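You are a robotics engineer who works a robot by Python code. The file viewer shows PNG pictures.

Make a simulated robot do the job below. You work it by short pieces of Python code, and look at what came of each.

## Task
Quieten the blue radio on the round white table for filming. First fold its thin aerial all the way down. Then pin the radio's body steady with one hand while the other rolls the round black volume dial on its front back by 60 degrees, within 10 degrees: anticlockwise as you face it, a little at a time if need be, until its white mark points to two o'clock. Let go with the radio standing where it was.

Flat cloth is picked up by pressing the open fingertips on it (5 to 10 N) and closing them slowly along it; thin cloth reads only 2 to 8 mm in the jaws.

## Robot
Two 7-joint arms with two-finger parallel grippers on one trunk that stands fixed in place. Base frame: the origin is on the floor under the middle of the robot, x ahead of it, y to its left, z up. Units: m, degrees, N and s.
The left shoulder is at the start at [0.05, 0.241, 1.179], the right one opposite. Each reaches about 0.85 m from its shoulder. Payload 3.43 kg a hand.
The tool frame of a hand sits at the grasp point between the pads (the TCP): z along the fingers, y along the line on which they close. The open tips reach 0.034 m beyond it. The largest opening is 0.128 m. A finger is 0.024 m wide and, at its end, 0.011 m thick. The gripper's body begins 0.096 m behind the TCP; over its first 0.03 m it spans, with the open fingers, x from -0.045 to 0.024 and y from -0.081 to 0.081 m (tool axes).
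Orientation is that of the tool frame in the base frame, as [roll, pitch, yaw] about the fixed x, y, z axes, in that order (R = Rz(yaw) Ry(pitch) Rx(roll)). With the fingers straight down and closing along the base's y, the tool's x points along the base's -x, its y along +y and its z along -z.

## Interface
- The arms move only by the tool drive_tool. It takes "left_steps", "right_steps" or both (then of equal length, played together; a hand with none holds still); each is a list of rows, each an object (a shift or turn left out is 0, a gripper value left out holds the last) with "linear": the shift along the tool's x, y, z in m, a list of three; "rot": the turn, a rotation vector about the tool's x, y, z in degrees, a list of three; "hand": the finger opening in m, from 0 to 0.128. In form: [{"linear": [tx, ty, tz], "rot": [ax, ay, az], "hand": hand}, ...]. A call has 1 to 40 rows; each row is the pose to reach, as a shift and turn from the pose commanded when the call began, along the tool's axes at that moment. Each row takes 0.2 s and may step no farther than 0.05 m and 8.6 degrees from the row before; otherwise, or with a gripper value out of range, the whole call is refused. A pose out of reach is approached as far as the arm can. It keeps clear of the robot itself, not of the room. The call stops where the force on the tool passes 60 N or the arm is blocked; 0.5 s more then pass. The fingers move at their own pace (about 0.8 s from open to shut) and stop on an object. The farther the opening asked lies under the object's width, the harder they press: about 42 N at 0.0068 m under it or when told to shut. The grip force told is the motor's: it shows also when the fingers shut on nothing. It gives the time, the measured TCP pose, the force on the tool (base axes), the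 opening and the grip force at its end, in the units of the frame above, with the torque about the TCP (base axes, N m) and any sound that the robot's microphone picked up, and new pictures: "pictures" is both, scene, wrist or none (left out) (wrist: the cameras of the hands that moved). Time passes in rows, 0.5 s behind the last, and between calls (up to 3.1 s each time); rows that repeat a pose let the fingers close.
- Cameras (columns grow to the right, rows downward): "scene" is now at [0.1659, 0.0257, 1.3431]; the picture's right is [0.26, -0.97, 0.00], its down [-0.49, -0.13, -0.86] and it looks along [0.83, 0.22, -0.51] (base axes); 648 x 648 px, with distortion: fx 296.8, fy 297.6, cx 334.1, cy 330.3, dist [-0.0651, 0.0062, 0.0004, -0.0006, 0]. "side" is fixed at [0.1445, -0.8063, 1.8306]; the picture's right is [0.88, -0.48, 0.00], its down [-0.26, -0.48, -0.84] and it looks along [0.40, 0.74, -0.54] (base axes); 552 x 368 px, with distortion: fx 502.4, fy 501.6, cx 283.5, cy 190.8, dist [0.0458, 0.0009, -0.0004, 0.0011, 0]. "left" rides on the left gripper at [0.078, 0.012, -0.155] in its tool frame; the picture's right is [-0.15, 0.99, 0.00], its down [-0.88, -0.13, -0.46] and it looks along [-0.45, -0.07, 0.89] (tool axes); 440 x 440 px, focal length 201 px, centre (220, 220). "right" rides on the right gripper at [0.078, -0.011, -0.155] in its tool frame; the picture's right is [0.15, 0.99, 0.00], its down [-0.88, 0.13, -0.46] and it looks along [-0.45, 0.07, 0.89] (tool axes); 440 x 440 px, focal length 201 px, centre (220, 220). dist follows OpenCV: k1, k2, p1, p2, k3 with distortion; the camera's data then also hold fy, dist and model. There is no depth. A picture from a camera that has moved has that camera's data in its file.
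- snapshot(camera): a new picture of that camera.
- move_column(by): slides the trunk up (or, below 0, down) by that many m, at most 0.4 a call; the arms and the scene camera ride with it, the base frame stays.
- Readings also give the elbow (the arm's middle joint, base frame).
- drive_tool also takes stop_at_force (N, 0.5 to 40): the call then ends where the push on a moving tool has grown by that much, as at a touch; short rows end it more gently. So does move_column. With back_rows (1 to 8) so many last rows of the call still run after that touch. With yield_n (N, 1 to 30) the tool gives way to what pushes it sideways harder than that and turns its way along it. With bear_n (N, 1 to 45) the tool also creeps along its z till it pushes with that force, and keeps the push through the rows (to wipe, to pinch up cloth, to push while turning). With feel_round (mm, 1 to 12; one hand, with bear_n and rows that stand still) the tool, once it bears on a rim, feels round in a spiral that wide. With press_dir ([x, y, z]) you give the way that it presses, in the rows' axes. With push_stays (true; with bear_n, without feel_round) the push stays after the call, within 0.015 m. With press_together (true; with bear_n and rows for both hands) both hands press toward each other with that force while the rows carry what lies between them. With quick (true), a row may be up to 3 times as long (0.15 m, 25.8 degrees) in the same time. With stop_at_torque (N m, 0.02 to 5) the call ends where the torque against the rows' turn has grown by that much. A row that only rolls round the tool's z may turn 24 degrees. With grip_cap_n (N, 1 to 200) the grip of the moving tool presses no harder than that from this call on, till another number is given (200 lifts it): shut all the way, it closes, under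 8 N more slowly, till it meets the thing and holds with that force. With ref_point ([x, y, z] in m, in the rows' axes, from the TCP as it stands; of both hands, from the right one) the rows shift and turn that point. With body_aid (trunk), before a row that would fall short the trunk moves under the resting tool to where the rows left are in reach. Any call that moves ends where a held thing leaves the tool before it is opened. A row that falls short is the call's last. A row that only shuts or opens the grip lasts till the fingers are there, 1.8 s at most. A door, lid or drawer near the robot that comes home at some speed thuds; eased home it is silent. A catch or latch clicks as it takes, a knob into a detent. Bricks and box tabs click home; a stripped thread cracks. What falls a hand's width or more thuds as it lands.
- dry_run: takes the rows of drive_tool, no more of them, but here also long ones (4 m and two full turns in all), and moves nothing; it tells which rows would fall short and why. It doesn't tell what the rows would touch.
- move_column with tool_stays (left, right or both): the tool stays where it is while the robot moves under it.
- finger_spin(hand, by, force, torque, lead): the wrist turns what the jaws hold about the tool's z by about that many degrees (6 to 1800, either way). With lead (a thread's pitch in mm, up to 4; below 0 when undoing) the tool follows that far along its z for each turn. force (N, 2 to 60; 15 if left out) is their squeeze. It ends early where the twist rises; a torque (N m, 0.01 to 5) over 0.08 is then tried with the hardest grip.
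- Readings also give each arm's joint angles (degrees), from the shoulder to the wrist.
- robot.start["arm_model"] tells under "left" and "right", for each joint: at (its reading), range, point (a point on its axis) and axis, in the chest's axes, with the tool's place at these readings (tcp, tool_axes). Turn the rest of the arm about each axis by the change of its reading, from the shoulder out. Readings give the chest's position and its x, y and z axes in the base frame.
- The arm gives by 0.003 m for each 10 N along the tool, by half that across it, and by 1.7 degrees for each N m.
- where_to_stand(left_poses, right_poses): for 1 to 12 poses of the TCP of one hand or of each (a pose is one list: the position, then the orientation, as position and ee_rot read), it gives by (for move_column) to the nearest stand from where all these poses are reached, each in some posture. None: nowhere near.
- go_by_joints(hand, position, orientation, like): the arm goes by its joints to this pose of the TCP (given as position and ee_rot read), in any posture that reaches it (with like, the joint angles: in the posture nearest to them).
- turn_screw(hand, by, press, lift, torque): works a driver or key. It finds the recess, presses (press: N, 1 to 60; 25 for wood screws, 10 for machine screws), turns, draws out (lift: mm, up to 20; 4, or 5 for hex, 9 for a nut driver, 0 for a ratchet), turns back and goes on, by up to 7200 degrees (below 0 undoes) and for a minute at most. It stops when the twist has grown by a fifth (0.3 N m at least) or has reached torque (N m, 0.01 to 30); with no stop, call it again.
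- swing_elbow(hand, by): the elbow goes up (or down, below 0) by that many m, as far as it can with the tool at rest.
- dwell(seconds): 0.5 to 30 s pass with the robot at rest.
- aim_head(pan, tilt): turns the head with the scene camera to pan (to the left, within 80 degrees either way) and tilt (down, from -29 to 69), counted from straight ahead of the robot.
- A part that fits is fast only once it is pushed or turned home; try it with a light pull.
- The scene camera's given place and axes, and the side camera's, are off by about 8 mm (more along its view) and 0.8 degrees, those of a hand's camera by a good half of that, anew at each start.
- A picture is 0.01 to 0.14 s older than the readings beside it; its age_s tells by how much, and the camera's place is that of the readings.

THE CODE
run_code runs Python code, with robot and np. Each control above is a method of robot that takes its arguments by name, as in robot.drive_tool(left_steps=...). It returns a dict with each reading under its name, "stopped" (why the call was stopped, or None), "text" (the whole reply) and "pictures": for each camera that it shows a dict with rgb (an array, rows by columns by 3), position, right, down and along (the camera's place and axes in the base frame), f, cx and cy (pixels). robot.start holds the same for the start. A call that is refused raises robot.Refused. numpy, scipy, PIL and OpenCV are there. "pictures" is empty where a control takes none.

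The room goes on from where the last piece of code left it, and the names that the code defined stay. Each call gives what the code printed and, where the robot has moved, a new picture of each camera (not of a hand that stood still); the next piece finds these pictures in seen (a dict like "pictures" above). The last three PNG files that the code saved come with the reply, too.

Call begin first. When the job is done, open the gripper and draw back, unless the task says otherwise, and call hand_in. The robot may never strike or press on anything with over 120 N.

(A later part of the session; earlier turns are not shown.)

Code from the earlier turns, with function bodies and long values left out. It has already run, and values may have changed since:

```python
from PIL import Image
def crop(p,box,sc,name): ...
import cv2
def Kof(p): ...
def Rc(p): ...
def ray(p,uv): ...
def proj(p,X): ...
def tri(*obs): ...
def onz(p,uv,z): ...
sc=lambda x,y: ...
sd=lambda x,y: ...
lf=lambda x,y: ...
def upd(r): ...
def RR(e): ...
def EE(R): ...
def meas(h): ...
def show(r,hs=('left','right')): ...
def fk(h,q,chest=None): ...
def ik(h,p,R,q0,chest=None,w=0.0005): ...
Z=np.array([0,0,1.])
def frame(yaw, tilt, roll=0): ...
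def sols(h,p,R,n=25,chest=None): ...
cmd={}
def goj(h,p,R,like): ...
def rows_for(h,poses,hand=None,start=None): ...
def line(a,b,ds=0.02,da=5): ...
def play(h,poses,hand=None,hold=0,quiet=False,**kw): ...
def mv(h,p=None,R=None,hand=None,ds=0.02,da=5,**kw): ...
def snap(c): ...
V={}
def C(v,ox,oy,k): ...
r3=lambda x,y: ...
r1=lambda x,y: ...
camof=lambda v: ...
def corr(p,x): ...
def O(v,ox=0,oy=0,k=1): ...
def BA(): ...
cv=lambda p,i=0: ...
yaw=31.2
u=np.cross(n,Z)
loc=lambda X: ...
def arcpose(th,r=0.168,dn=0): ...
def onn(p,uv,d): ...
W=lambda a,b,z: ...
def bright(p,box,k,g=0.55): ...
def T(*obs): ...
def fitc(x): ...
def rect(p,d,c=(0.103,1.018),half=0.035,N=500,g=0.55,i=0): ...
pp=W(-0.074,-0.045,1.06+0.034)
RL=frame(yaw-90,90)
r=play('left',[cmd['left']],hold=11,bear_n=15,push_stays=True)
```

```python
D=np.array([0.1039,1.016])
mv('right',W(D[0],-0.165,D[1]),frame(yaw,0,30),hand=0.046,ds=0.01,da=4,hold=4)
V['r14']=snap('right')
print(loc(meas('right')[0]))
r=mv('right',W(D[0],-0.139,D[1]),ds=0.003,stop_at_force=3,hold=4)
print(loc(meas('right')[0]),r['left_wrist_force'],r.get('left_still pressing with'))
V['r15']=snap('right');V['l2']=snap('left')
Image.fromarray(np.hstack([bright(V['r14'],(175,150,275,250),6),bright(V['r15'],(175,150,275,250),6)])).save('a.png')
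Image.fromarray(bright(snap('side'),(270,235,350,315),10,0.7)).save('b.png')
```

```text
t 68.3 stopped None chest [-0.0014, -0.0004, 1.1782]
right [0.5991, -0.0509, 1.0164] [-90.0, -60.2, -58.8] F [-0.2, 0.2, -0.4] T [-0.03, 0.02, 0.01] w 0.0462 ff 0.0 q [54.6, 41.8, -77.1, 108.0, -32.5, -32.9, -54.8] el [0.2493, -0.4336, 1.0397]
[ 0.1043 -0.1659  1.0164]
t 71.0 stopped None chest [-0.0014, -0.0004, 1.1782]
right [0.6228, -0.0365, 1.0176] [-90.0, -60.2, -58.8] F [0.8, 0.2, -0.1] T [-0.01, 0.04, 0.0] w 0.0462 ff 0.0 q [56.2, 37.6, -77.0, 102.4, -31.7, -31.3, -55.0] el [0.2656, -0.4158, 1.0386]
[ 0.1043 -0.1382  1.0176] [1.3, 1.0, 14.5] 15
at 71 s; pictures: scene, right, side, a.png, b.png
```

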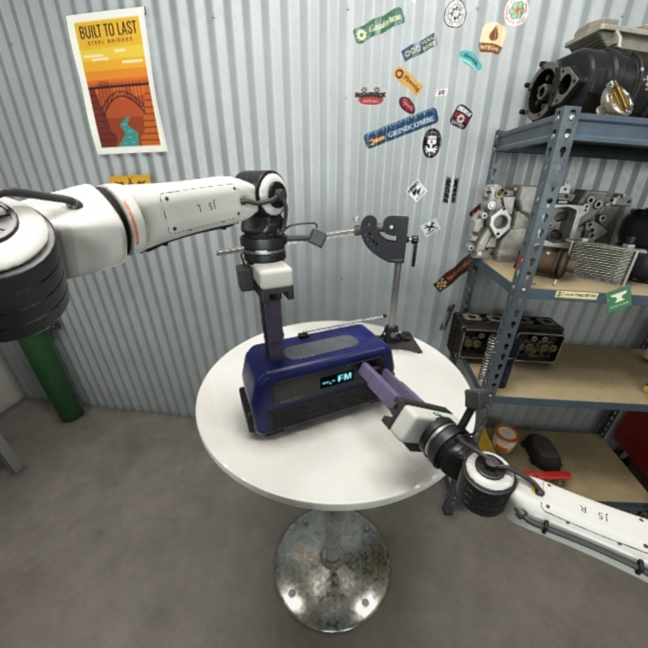

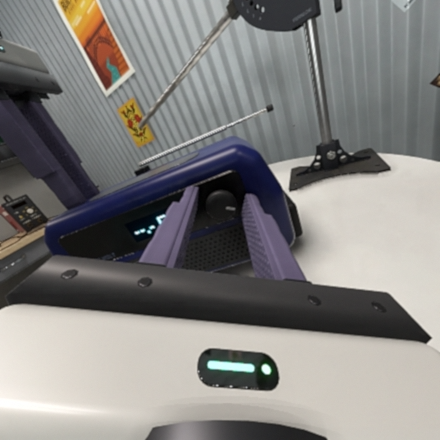

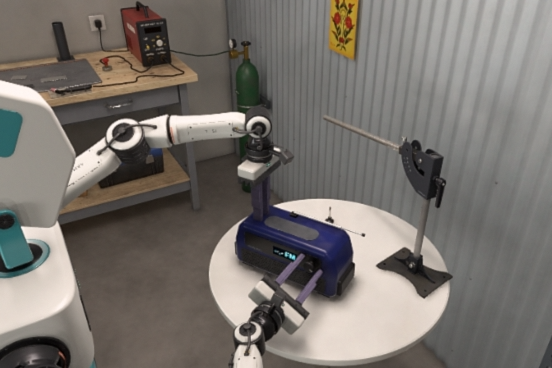

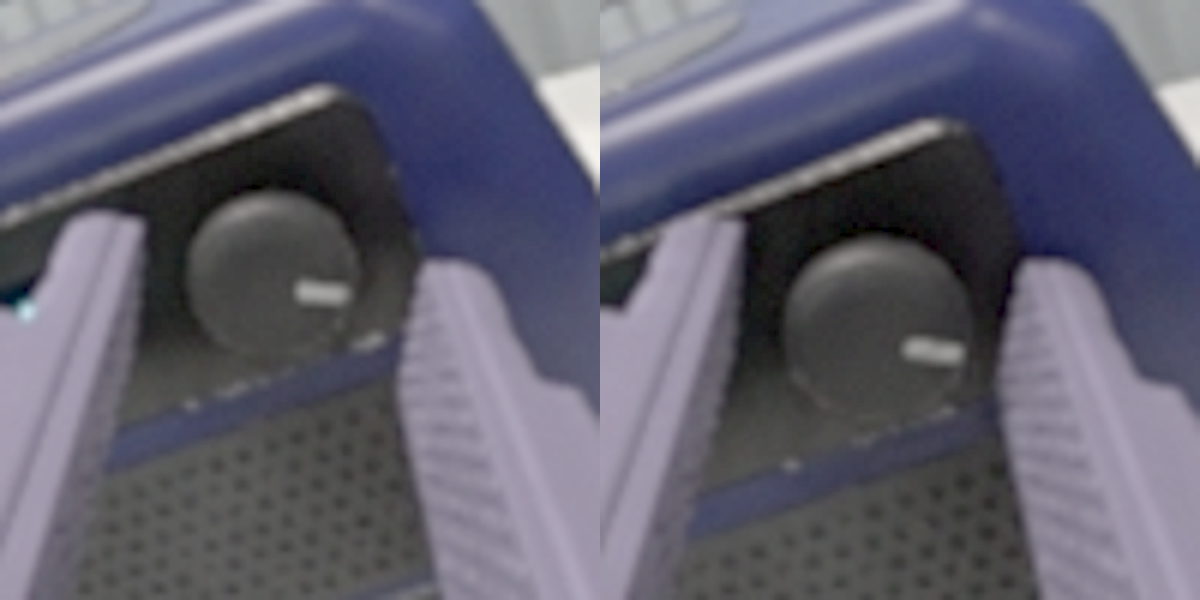

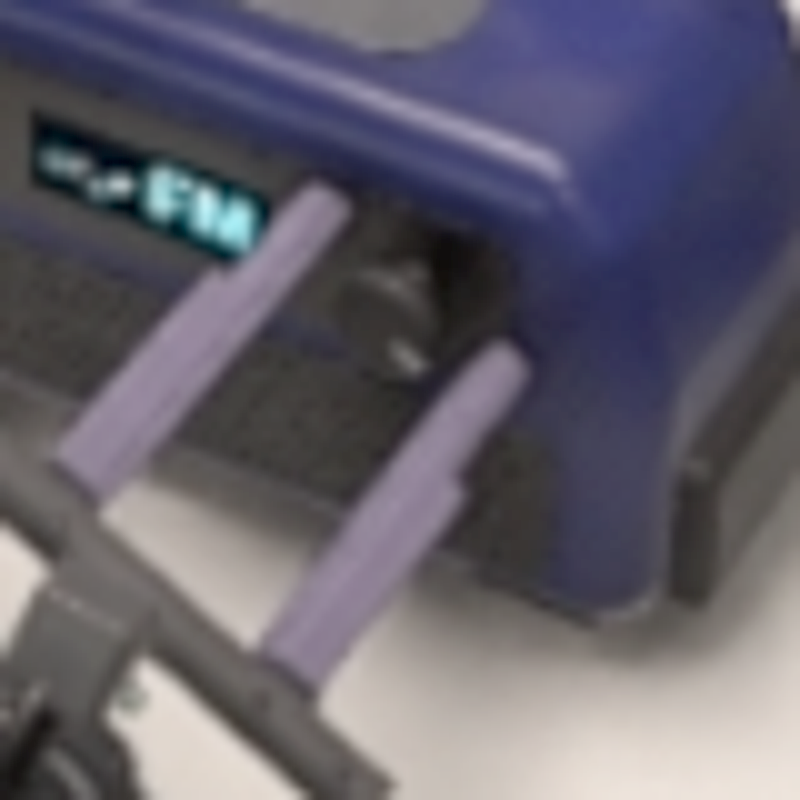

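```python
def markangle(p,d=-0.1183,c=None):
    c=D if c is None else c
    N=300;half=0.0165
    im=rect(p,d,c,half,N,1.0).astype(float).min(2)
    a=np.linspace(-half,half,N);A,B=np.meshgrid(a,-a)
    m=np.hypot(A,B)<0.0145
    bg=np.median(im[m]);mx=im[m].max()
    from scipy import ndimage
    lab,_=ndimage.label((im>bg+0.45*(mx-bg))&m); k=lab[np.unravel_index(np.argmax(im*m),im.shape)]
    w=(lab==k)*(im-bg);w/=w.sum();x,y=(w*A).sum(),(w*B).sum()
    Cv=np.array([[(w*(A-x)**2).sum(),(w*(A-x)*(B-y)).sum()],[(w*(A-x)*(B-y)).sum(),(w*(B-y)**2).sum()]])
    e=np.linalg.eigh(Cv)[1][:,1];e=e*np.sign(e@[x,y])
    return dict(pos=(round(x+c[0],4),round(y+c[1],4)),by_pos=round(np.degrees(np.arctan2(x,y)),1),by_axis=round(np.degrees(np.arctan2(*e)),1))
for k in('r10','r11','r12','r13','r14','r15'):print(k,markangle(V[k]))
for k,uv in(('r14',(175+273/6-.5,150+273/6-.5)),('r15',(175+278/6-.5,150+328/6-.5))):
    X=onn(cv(V[k]),uv,-0.1153);print(k,loc(X))
p,R=meas('right');print('dial in tool',R.T@(X-p))
mv('right',W(D[0],-0.1395,D[1]-0.0003),hold=3)
print(loc(meas('right')[0]))
r=play('right',[cmd['right']],hand=0.0,hold=8,grip_cap_n=12)
print(r['text']);print(loc(meas('right')[0]))
V['r16']=snap('right');Image.fromarray(bright(V['r16'],(175,150,275,250),8)).save('a.png')
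```

```text
r10 {'pos': (np.float64(0.1117), np.float64(1.0125)), 'by_pos': np.float64(114.2), 'by_axis': np.float64(121.4)}
r11 {'pos': (np.float64(0.1115), np.float64(1.0117)), 'by_pos': np.float64(119.4), 'by_axis': np.float64(120.6)}
r12 {'pos': (np.float64(0.1112), np.float64(1.0115)), 'by_pos': np.float64(121.7), 'by_axis': np.float64(120.3)}
r13 {'pos': (np.float64(0.1119), np.float64(1.0104)), 'by_pos': np.float64(125.0), 'by_axis': np.float64(119.8)}
r14 {'pos': (np.float64(0.1093), np.float64(1.0109)), 'by_pos': np.float64(133.1), 'by_axis': np.float64(117.3)}
r15 {'pos': (np.float64(0.1114), np.float64(1.0108)), 'by_pos': np.float64(124.6), 'by_axis': np.float64(121.0)}
r14 [ 0.1025 -0.1153  1.0166]
r15 [ 0.1043 -0.1153  1.0165]
dial in tool [-0.0009  0.0006  0.0229]
t 71.9 stopped None chest [-0.0015, -0.0004, 1.1782]
right [0.6222, -0.0363, 1.0152] [-90.1, -60.2, -58.8] F [-0.7, 0.1, -0.2] T [-0.01, 0.0, 0.04] w 0.0462 ff 0.1 q [56.0, 37.6, -77.0, 102.3, -32.0, -31.2, -54.9] el [0.2656, -0.4158, 1.0386]
[ 0.1038 -0.1386  1.0152]
t 75.3 stopped None chest [-0.0015, -0.0004, 1.1782]
right [0.6222, -0.0364, 1.0156] [-89.7, -60.1, -59.1] F [-0.3, -0.5, 0.4] T [-0.01, -0.02, -0.02] w 0.0298 ff 7.5 q [55.8, 37.6, -76.8, 102.3, -32.3, -31.2, -54.9] el [0.2673, -0.4167, 1.0381]
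clock: 75.3
left_position: [0.6107, 0.1626, 1.0943]
left_ee_rot: [-179.9, -0.2, -58.5]
left_wrist_force: [1.9, 1.2, 15.2]
left_mean force: [1.43, 0.61, 14.9]
left_still pressing with: 15
left_torque: [0.11, 0.14, 0.0]
left_gripper_width: 0.0204
left_finger_force: 0.3
left_joint angles: [114.5, 9.6, -118.8, 40.0, -56.4, 93.9, -33.2]
left_elbow: [0.3336, 0.275, 1.2995]
right_position: [0.6222, -0.0364, 1.0156]
right_ee_rot: [-89.7, -60.1, -59.1]
right_wrist_force: [-0.3, -0.5, 0.4]
right_mean force: [-0.02, 0.1, 0.27]
right_torque: [-0.01, -0.02, -0.02]
right_gripper_width: 0.0298
right_finger_force: 7.5
right_joint angles: [55.8, 37.6, -76.8, 102.3, -32.3, -31.2, -54.9]
right_elbow: [0.2673, -0.4167, 1.0381]
right joints allow a turn about the tool's z of: [240.0, -170.0]
trunk travel left (down, up): [-0.35, 0.051]
chest position: [-0.0015, -0.0004, 1.1782]
chest axes: [[1.0, 0.0, 0.0014], [0.0, 1.0, 0.0003], [-0.0014, -0.0003, 1.0]]
head pan, tilt: [7.0, 27.9]
[ 0.1039 -0.1387  1.0156]
at 75 s; pictures: scene, right, side, a.png
```

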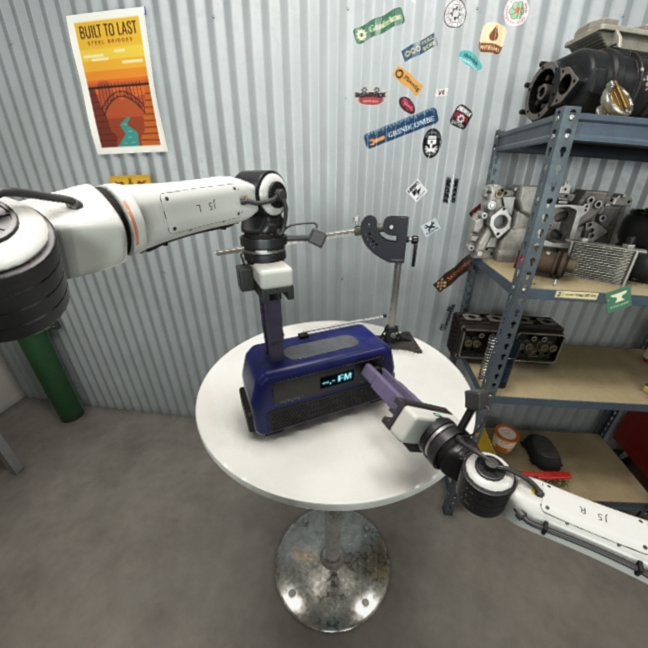

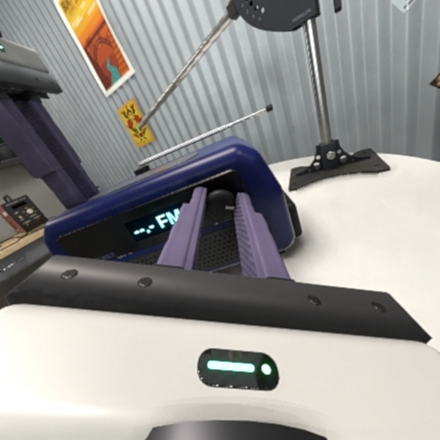

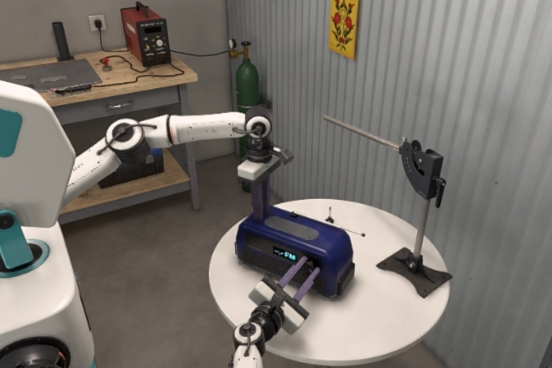

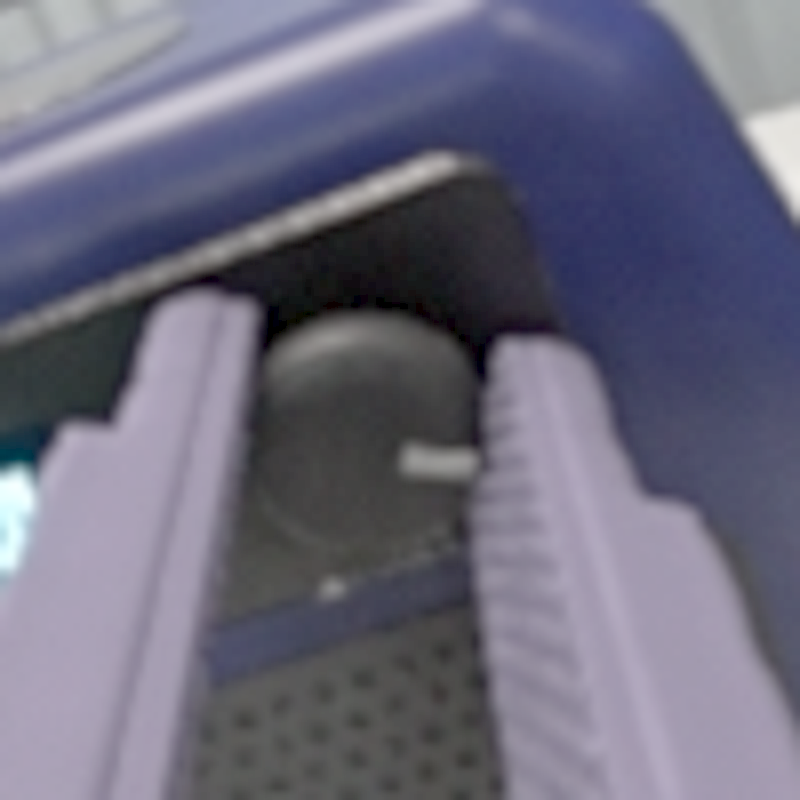

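```python
r=mv('right',R=frame(yaw,0,10),da=2,hold=4,stop_at_torque=0.5)
print(r['right_mean force'],r['left_mean force'],r.get('left_still pressing with'),loc(meas('right')[0]))
print([l for l in r['text'].split('\n') if not l.startswith(('left','right','chest','trunk','head'))])
V['r17']=snap('right')
Image.fromarray(np.hstack([bright(V['r17'],(175,150,275,250),6),rect(V['r17'],-0.1183,D,N=600)])).save('a.png')
```

```text
t 78.2 stopped None chest [-0.0015, -0.0004, 1.1782]
right [0.6222, -0.0364, 1.0156] [-89.5, -80.2, -59.4] F [0.2, 0.0, 0.8] T [0.01, 0.02, -0.02] w 0.0298 ff 8.2 q [61.1, 38.3, -83.5, 102.3, -34.5, -33.6, -68.3] el [0.2741, -0.4186, 1.0571]
[0.07, -0.04, 0.29] [1.41, 0.68, 15.13] 15 [ 0.1039 -0.1387  1.0156]
['clock: 78.2']
at 78 s; pictures: scene, right, side, a.png
```

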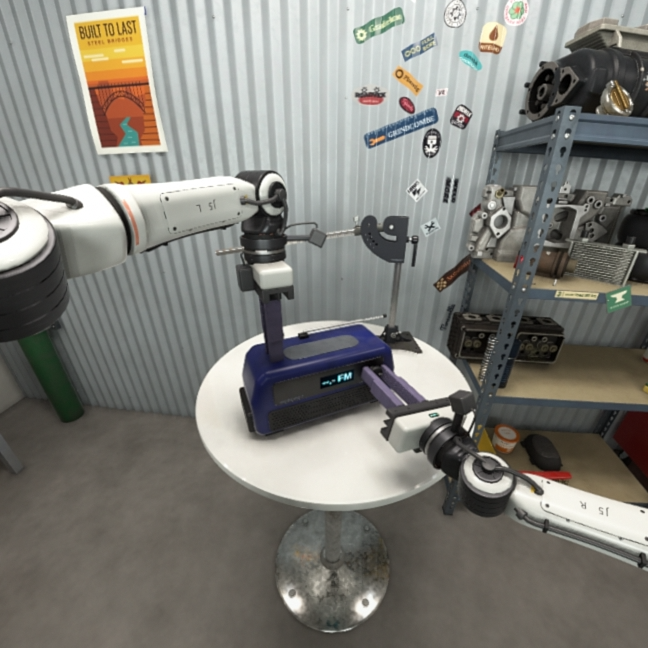

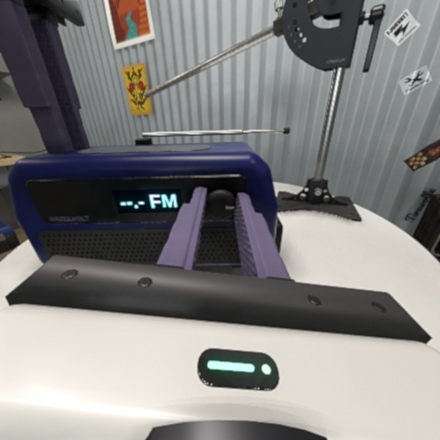

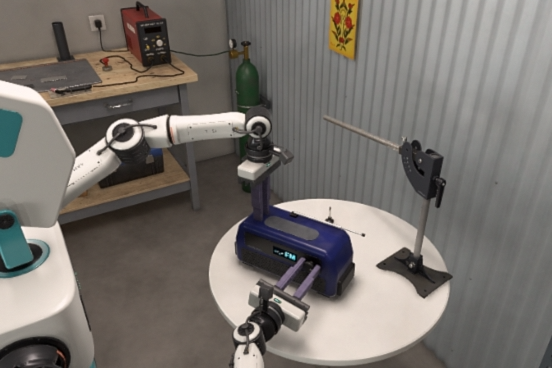

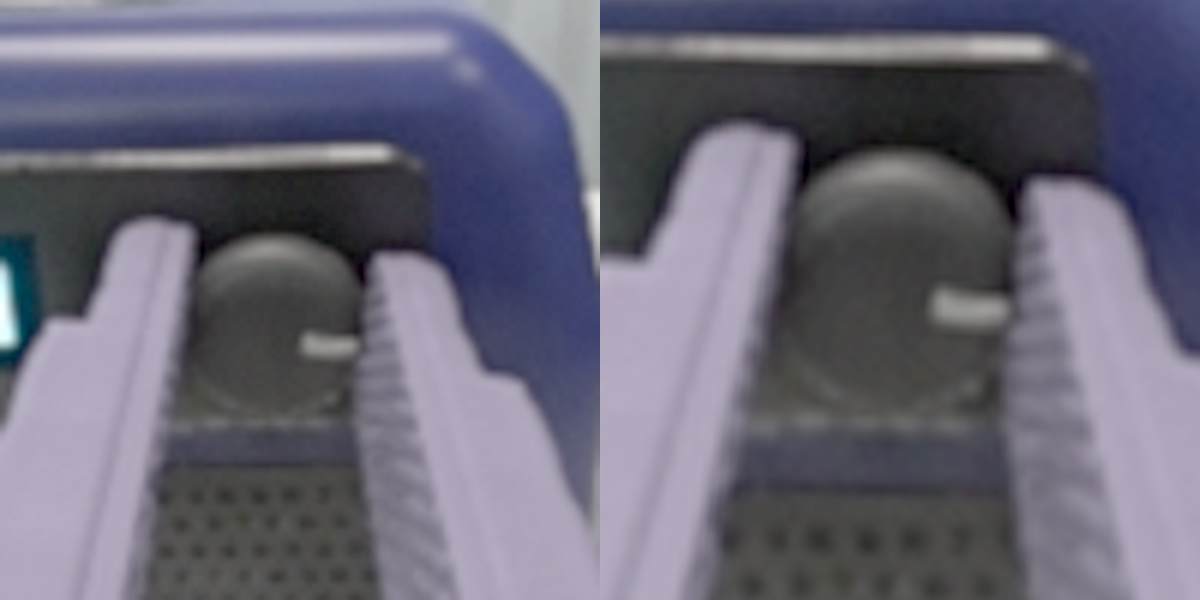

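```python
r=mv('right',R=frame(yaw,0,-30),da=2,hold=4,stop_at_torque=0.5)
print(r['right_mean force'],r['left_mean force'],r.get('left_still pressing with'),loc(meas('right')[0]))
print([l for l in r['text'].split('\n') if not l.startswith(('left','right','chest','trunk','head'))])
V['r18']=snap('right')
Image.fromarray(np.hstack([bright(V['r18'],(175,150,275,250),6),rect(V['r18'],-0.1183,D,N=600)])).save('a.png')
```

```text
t 83.1 stopped None chest [-0.0011, -0.0002, 1.1782]
right [0.6222, -0.0366, 1.0157] [90.2, -60.0, 120.8] F [-0.9, -0.1, 0.3] T [0.02, 0.02, 0.0] w 0.0298 ff 7.8 q [72.1, 38.3, -97.3, 102.5, -36.8, -38.6, -96.5] el [0.2928, -0.4192, 1.0947]
[-0.08, 0.48, 0.48] [1.7, 0.86, 15.1] 15 [ 0.1041 -0.1388  1.0157]
['clock: 83.1']
at 83 s; pictures: scene, right, side, a.png
```

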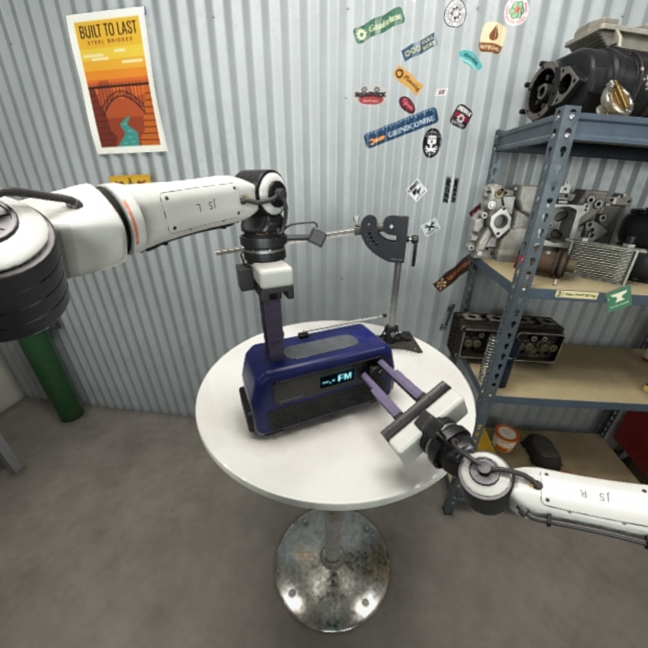

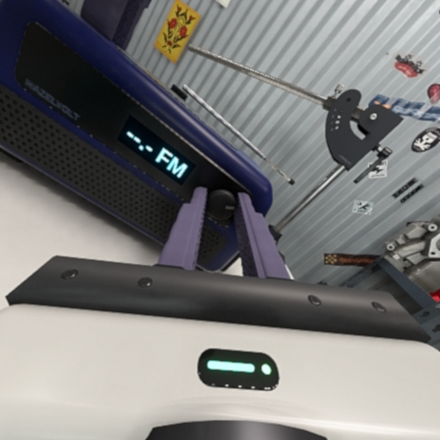

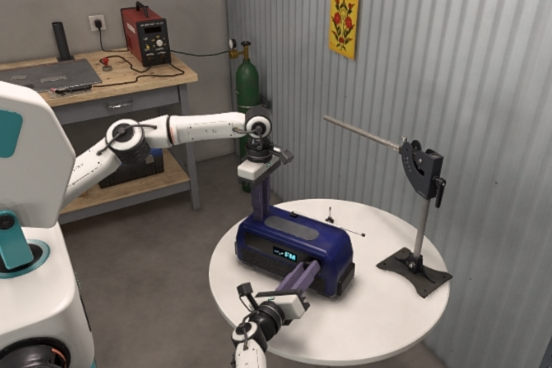

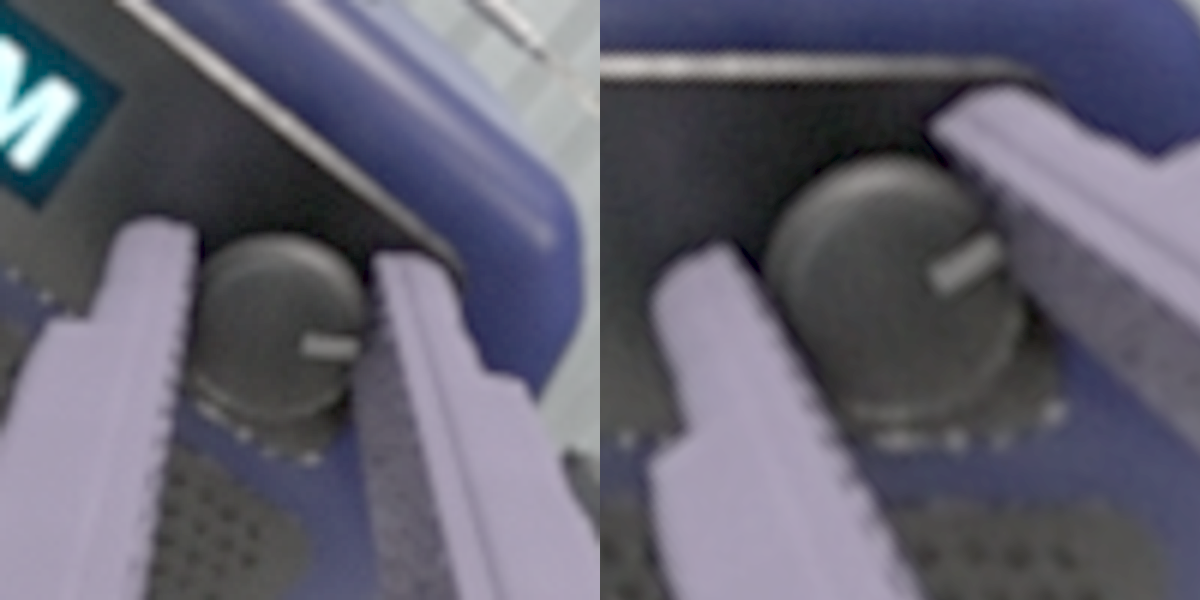

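```python
play('right',[cmd['right']],hand=0.05,hold=5)
mv('right',W(D[0],-0.175,D[1]),ds=0.006,hold=1)
out=[]
for nm,du,dy,z in [('r19',0.0,0,1.017),('r20',0.03,18,1.017),('r21',0.0,0,1.005)]:
    r=mv('right',W(0.103+du,-0.172,z),frame(yaw+dy,0),hand=0.08,ds=0.01,hold=5,quiet=True)
    V[nm]=snap('right');print(nm,markangle(V[nm]),r['left_wrist_force']);out.append(rect(V[nm],-0.1183,D,N=400))
Image.fromarray(np.hstack(out)).save('a.png')
```

```text
t 84.9 stopped None chest [-0.0011, -0.0002, 1.1782]
right [0.6222, -0.0368, 1.0156] [90.1, -59.9, 121.0] F [0.2, 1.0, -0.5] T [-0.01, -0.01, -0.02] w 0.0499 ff 0.0 q [72.0, 38.3, -97.3, 102.4, -37.0, -38.6, -96.4] el [0.2928, -0.4192, 1.0947]
t 86.6 stopped None chest [-0.0011, -0.0002, 1.1783]
right [0.5912, -0.0548, 1.0161] [90.1, -59.9, 121.0] F [0.3, 0.1, -0.5] T [0.01, 0.0, 0.05] w 0.0499 ff 0.1 q [71.7, 43.7, -98.7, 110.1, -37.9, -41.3, -97.1] el [0.275, -0.4409, 1.101]
r19 {'pos': (np.float64(0.1119), np.float64(1.0213)), 'by_pos': np.float64(56.7), 'by_axis': np.float64(59.3)} [0.5, -0.2, 15.1]
r20 {'pos': (np.float64(0.1115), np.float64(1.0197)), 'by_pos': np.float64(64.3), 'by_axis': np.float64(59.4)} [1.3, 1.2, 15.4]
r21 {'pos': (np.float64(0.1119), np.float64(1.0196)), 'by_pos': np.float64(65.7), 'by_axis': np.float64(60.3)} [1.9, 0.6, 14.6]
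at 93 s; pictures: scene, right, side, a.png
```

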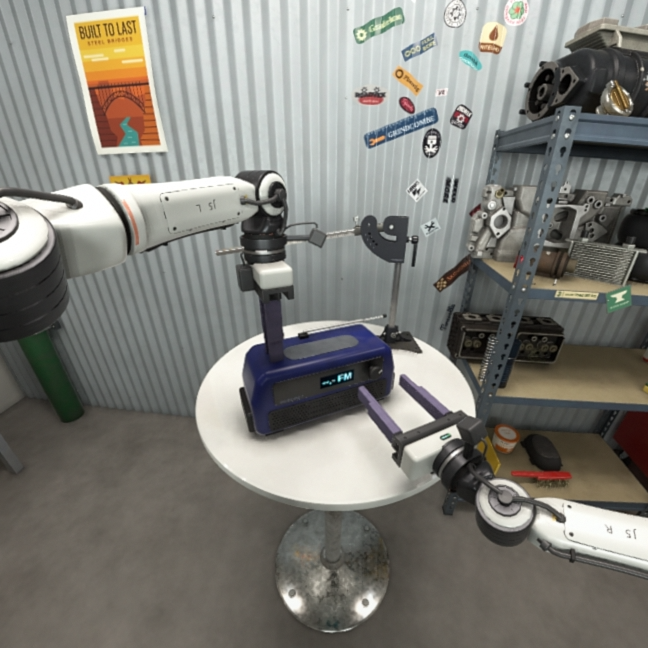

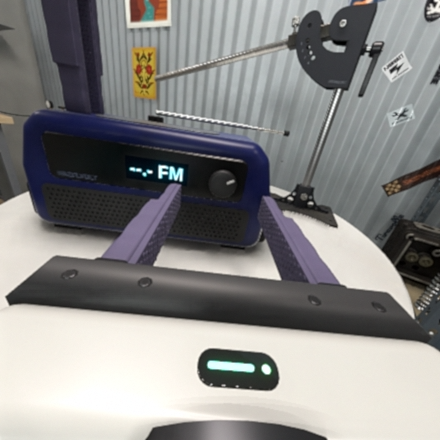

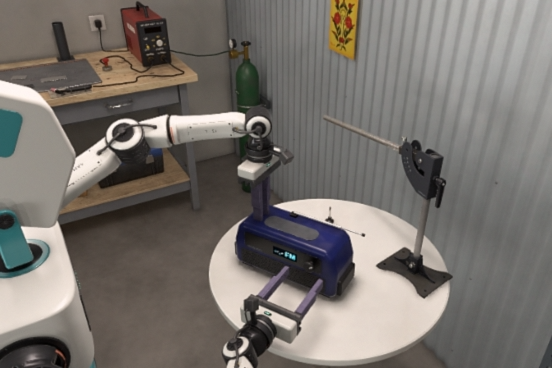

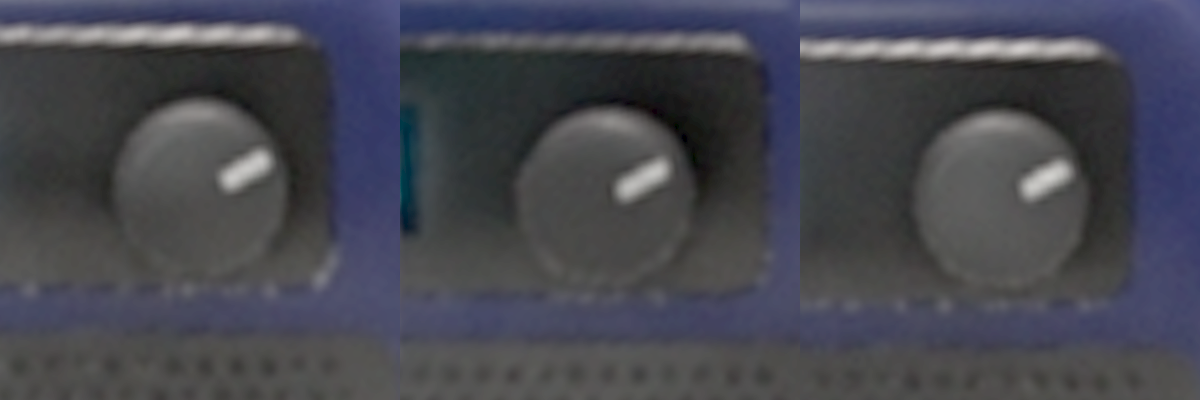

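```python
r=upd(robot.drive_tool(left_steps=[{'linear':[0,0,-d]} for d in(0.002,0.004,0.007,0.011,0.017,0.025,0.033,0.033,0.033)]));show(r,('left',))
cmd['left']=(meas('left')[0],RL)
mv('left',[0.54,0.18,1.19],ds=0.015,quiet=True)
mv('left',[0.42,0.27,1.22],hand=0.128,hold=2)
V['r22']=snap('right');print(markangle(V['r22']))
mv('right',W(0.13,-0.21,1.07),hand=0.128,ds=0.015,hold=4,quiet=True)
V['r23']=snap('right')
mv('right',[0.52,-0.22,1.15],frame(15,20),hold=3)
robot.dwell(seconds=2)
V['s11']=snap('scene');V['d11']=snap('side')
a=np.hstack([bright(V['s1'],(220,280,440,450),2.7,0.8),bright(V['s11'],(220,280,440,450),2.7,0.8)])
b=np.hstack([bright(V['d0'],(225,170,460,315),2.53,0.8),bright(V['d11'],(225,170,460,315),2.53,0.8)])
w=min(a.shape[1],b.shape[1]);Image.fromarray(np.vstack([a[:,:w],b[:,:w]])).save('a.png')
crop(V['r23'],(70,120,310,280),4.5,'b.png')
g=lambda p,bx:cv2.cvtColor(p['rgb'][bx[1]:bx[3],bx[0]:bx[2]],cv2.COLOR_RGB2GRAY).astype(np.float32)
for nm,bx in(('radio L',(230,225,280,280)),('radio R',(315,245,362,305)),('stand',(370,240,458,302))):
    print(nm,cv2.phaseCorrelate(g(V['d0'],bx),g(V['d11'],bx)))
```

```text
t 94.8 stopped None chest [-0.0003, -0.0001, 1.1785]
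left [0.6119, 0.163, 1.1194] [179.7, 0.0, -58.6] F [-0.4, 0.1, 0.1] T [-0.03, 0.0, -0.01] w 0.0204 ff 0.1 q [115.5, 7.7, -118.0, 35.0, -56.1, 97.9, -35.2] el [0.3352, 0.263, 1.3027]
t 98.8 stopped None chest [-0.0004, -0.0, 1.179]
left [0.419, 0.2693, 1.2197] [179.9, -0.3, -58.8] F [-0.3, 0.0, 1.1] T [0.0, 0.0, -0.04] w 0.128 ff 0.0 q [145.5, 44.3, -117.2, 89.6, -52.5, 104.6, -18.0] el [0.1887, 0.4481, 1.3669]
{'pos': (np.float64(0.1119), np.float64(1.0201)), 'by_pos': np.float64(62.6), 'by_axis': np.float64(60.0)}
t 103.8 stopped None chest [-0.0003, -0.0001, 1.1784]
right [0.5192, -0.2192, 1.1497] [-179.8, -70.2, 14.6] F [0.2, 0.9, 0.0] T [0.0, -0.01, 0.02] w 0.128 ff 0.0 q [108.2, 73.9, -97.4, 136.8, 39.0, -52.5, -110.6] el [0.1534, -0.5308, 1.211]
radio L ((0.02732663303576288, 0.0438964118278129), 0.5806363588968912)
radio R ((0.02169262088580126, 0.0047484962330131), 0.9881581791573101)
stand ((-0.0093914950900853, 0.0022715526568966027), 0.9889707177877426)
at 106 s; pictures: scene, right, left, side, a.png, b.png
```

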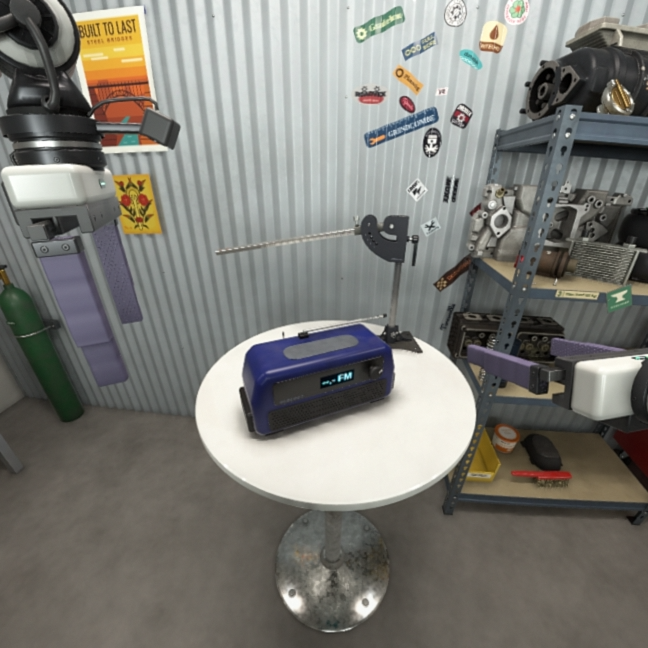

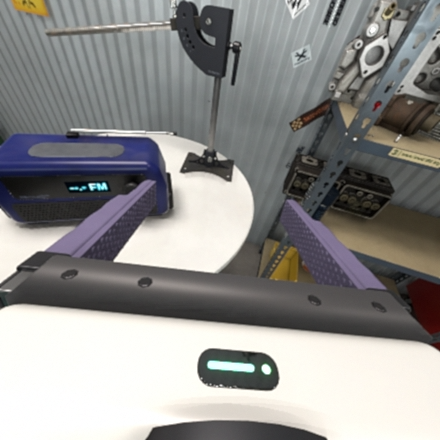

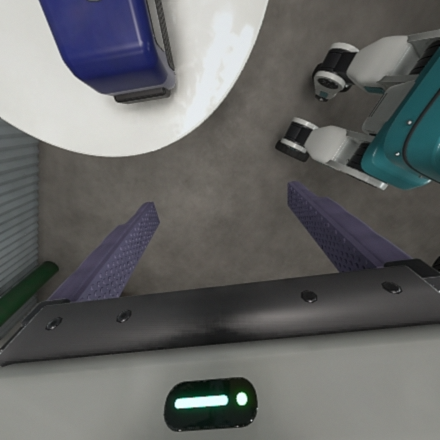

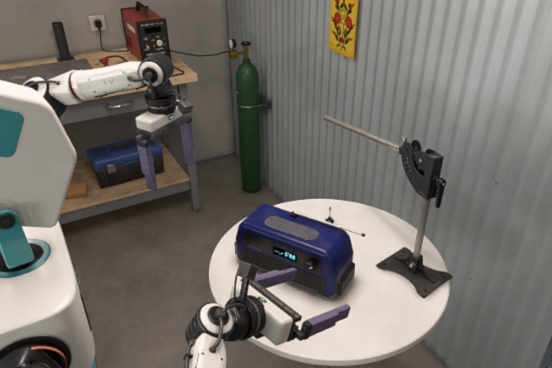

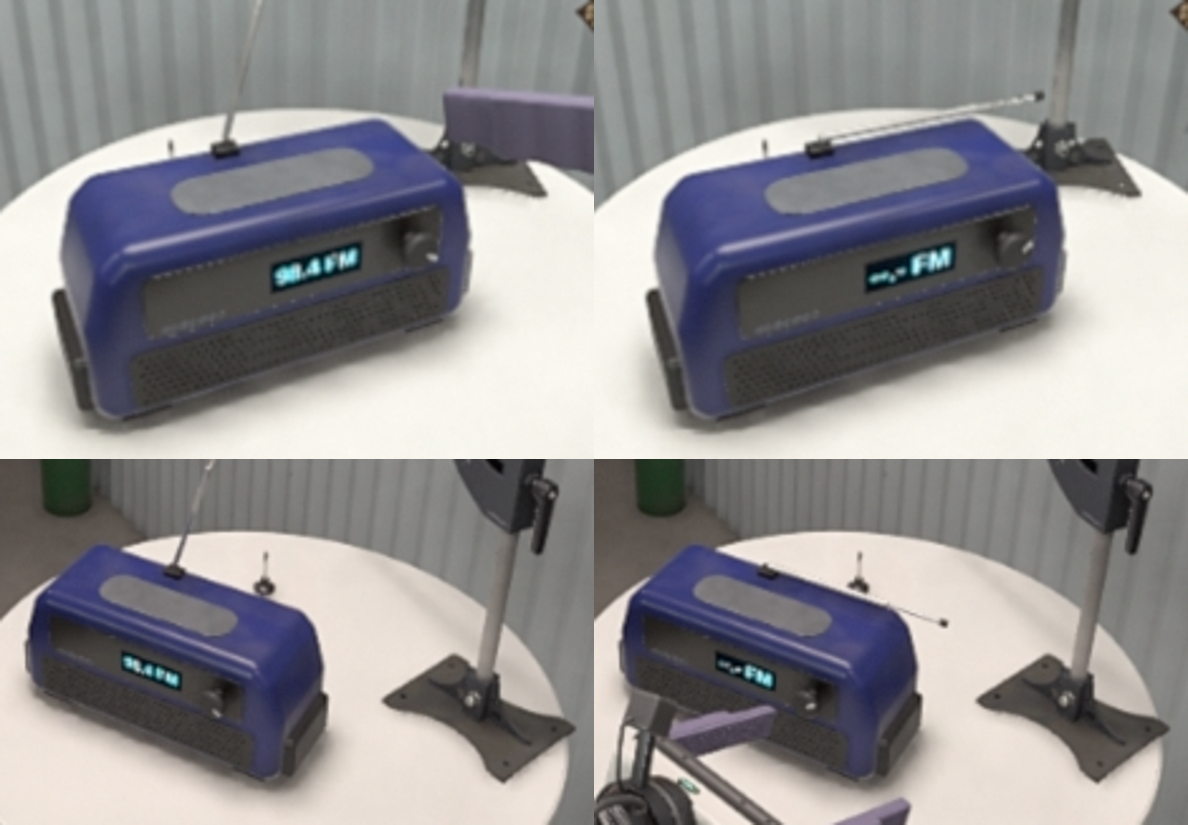

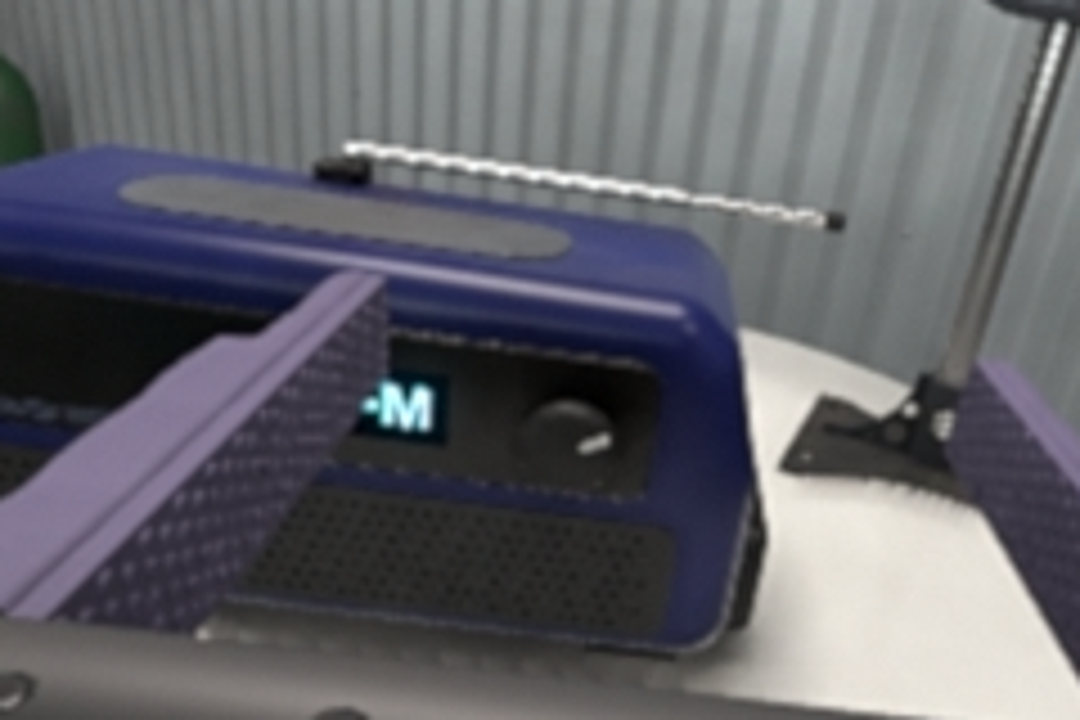

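Request:
hand_in()

```text
Handed in.
```

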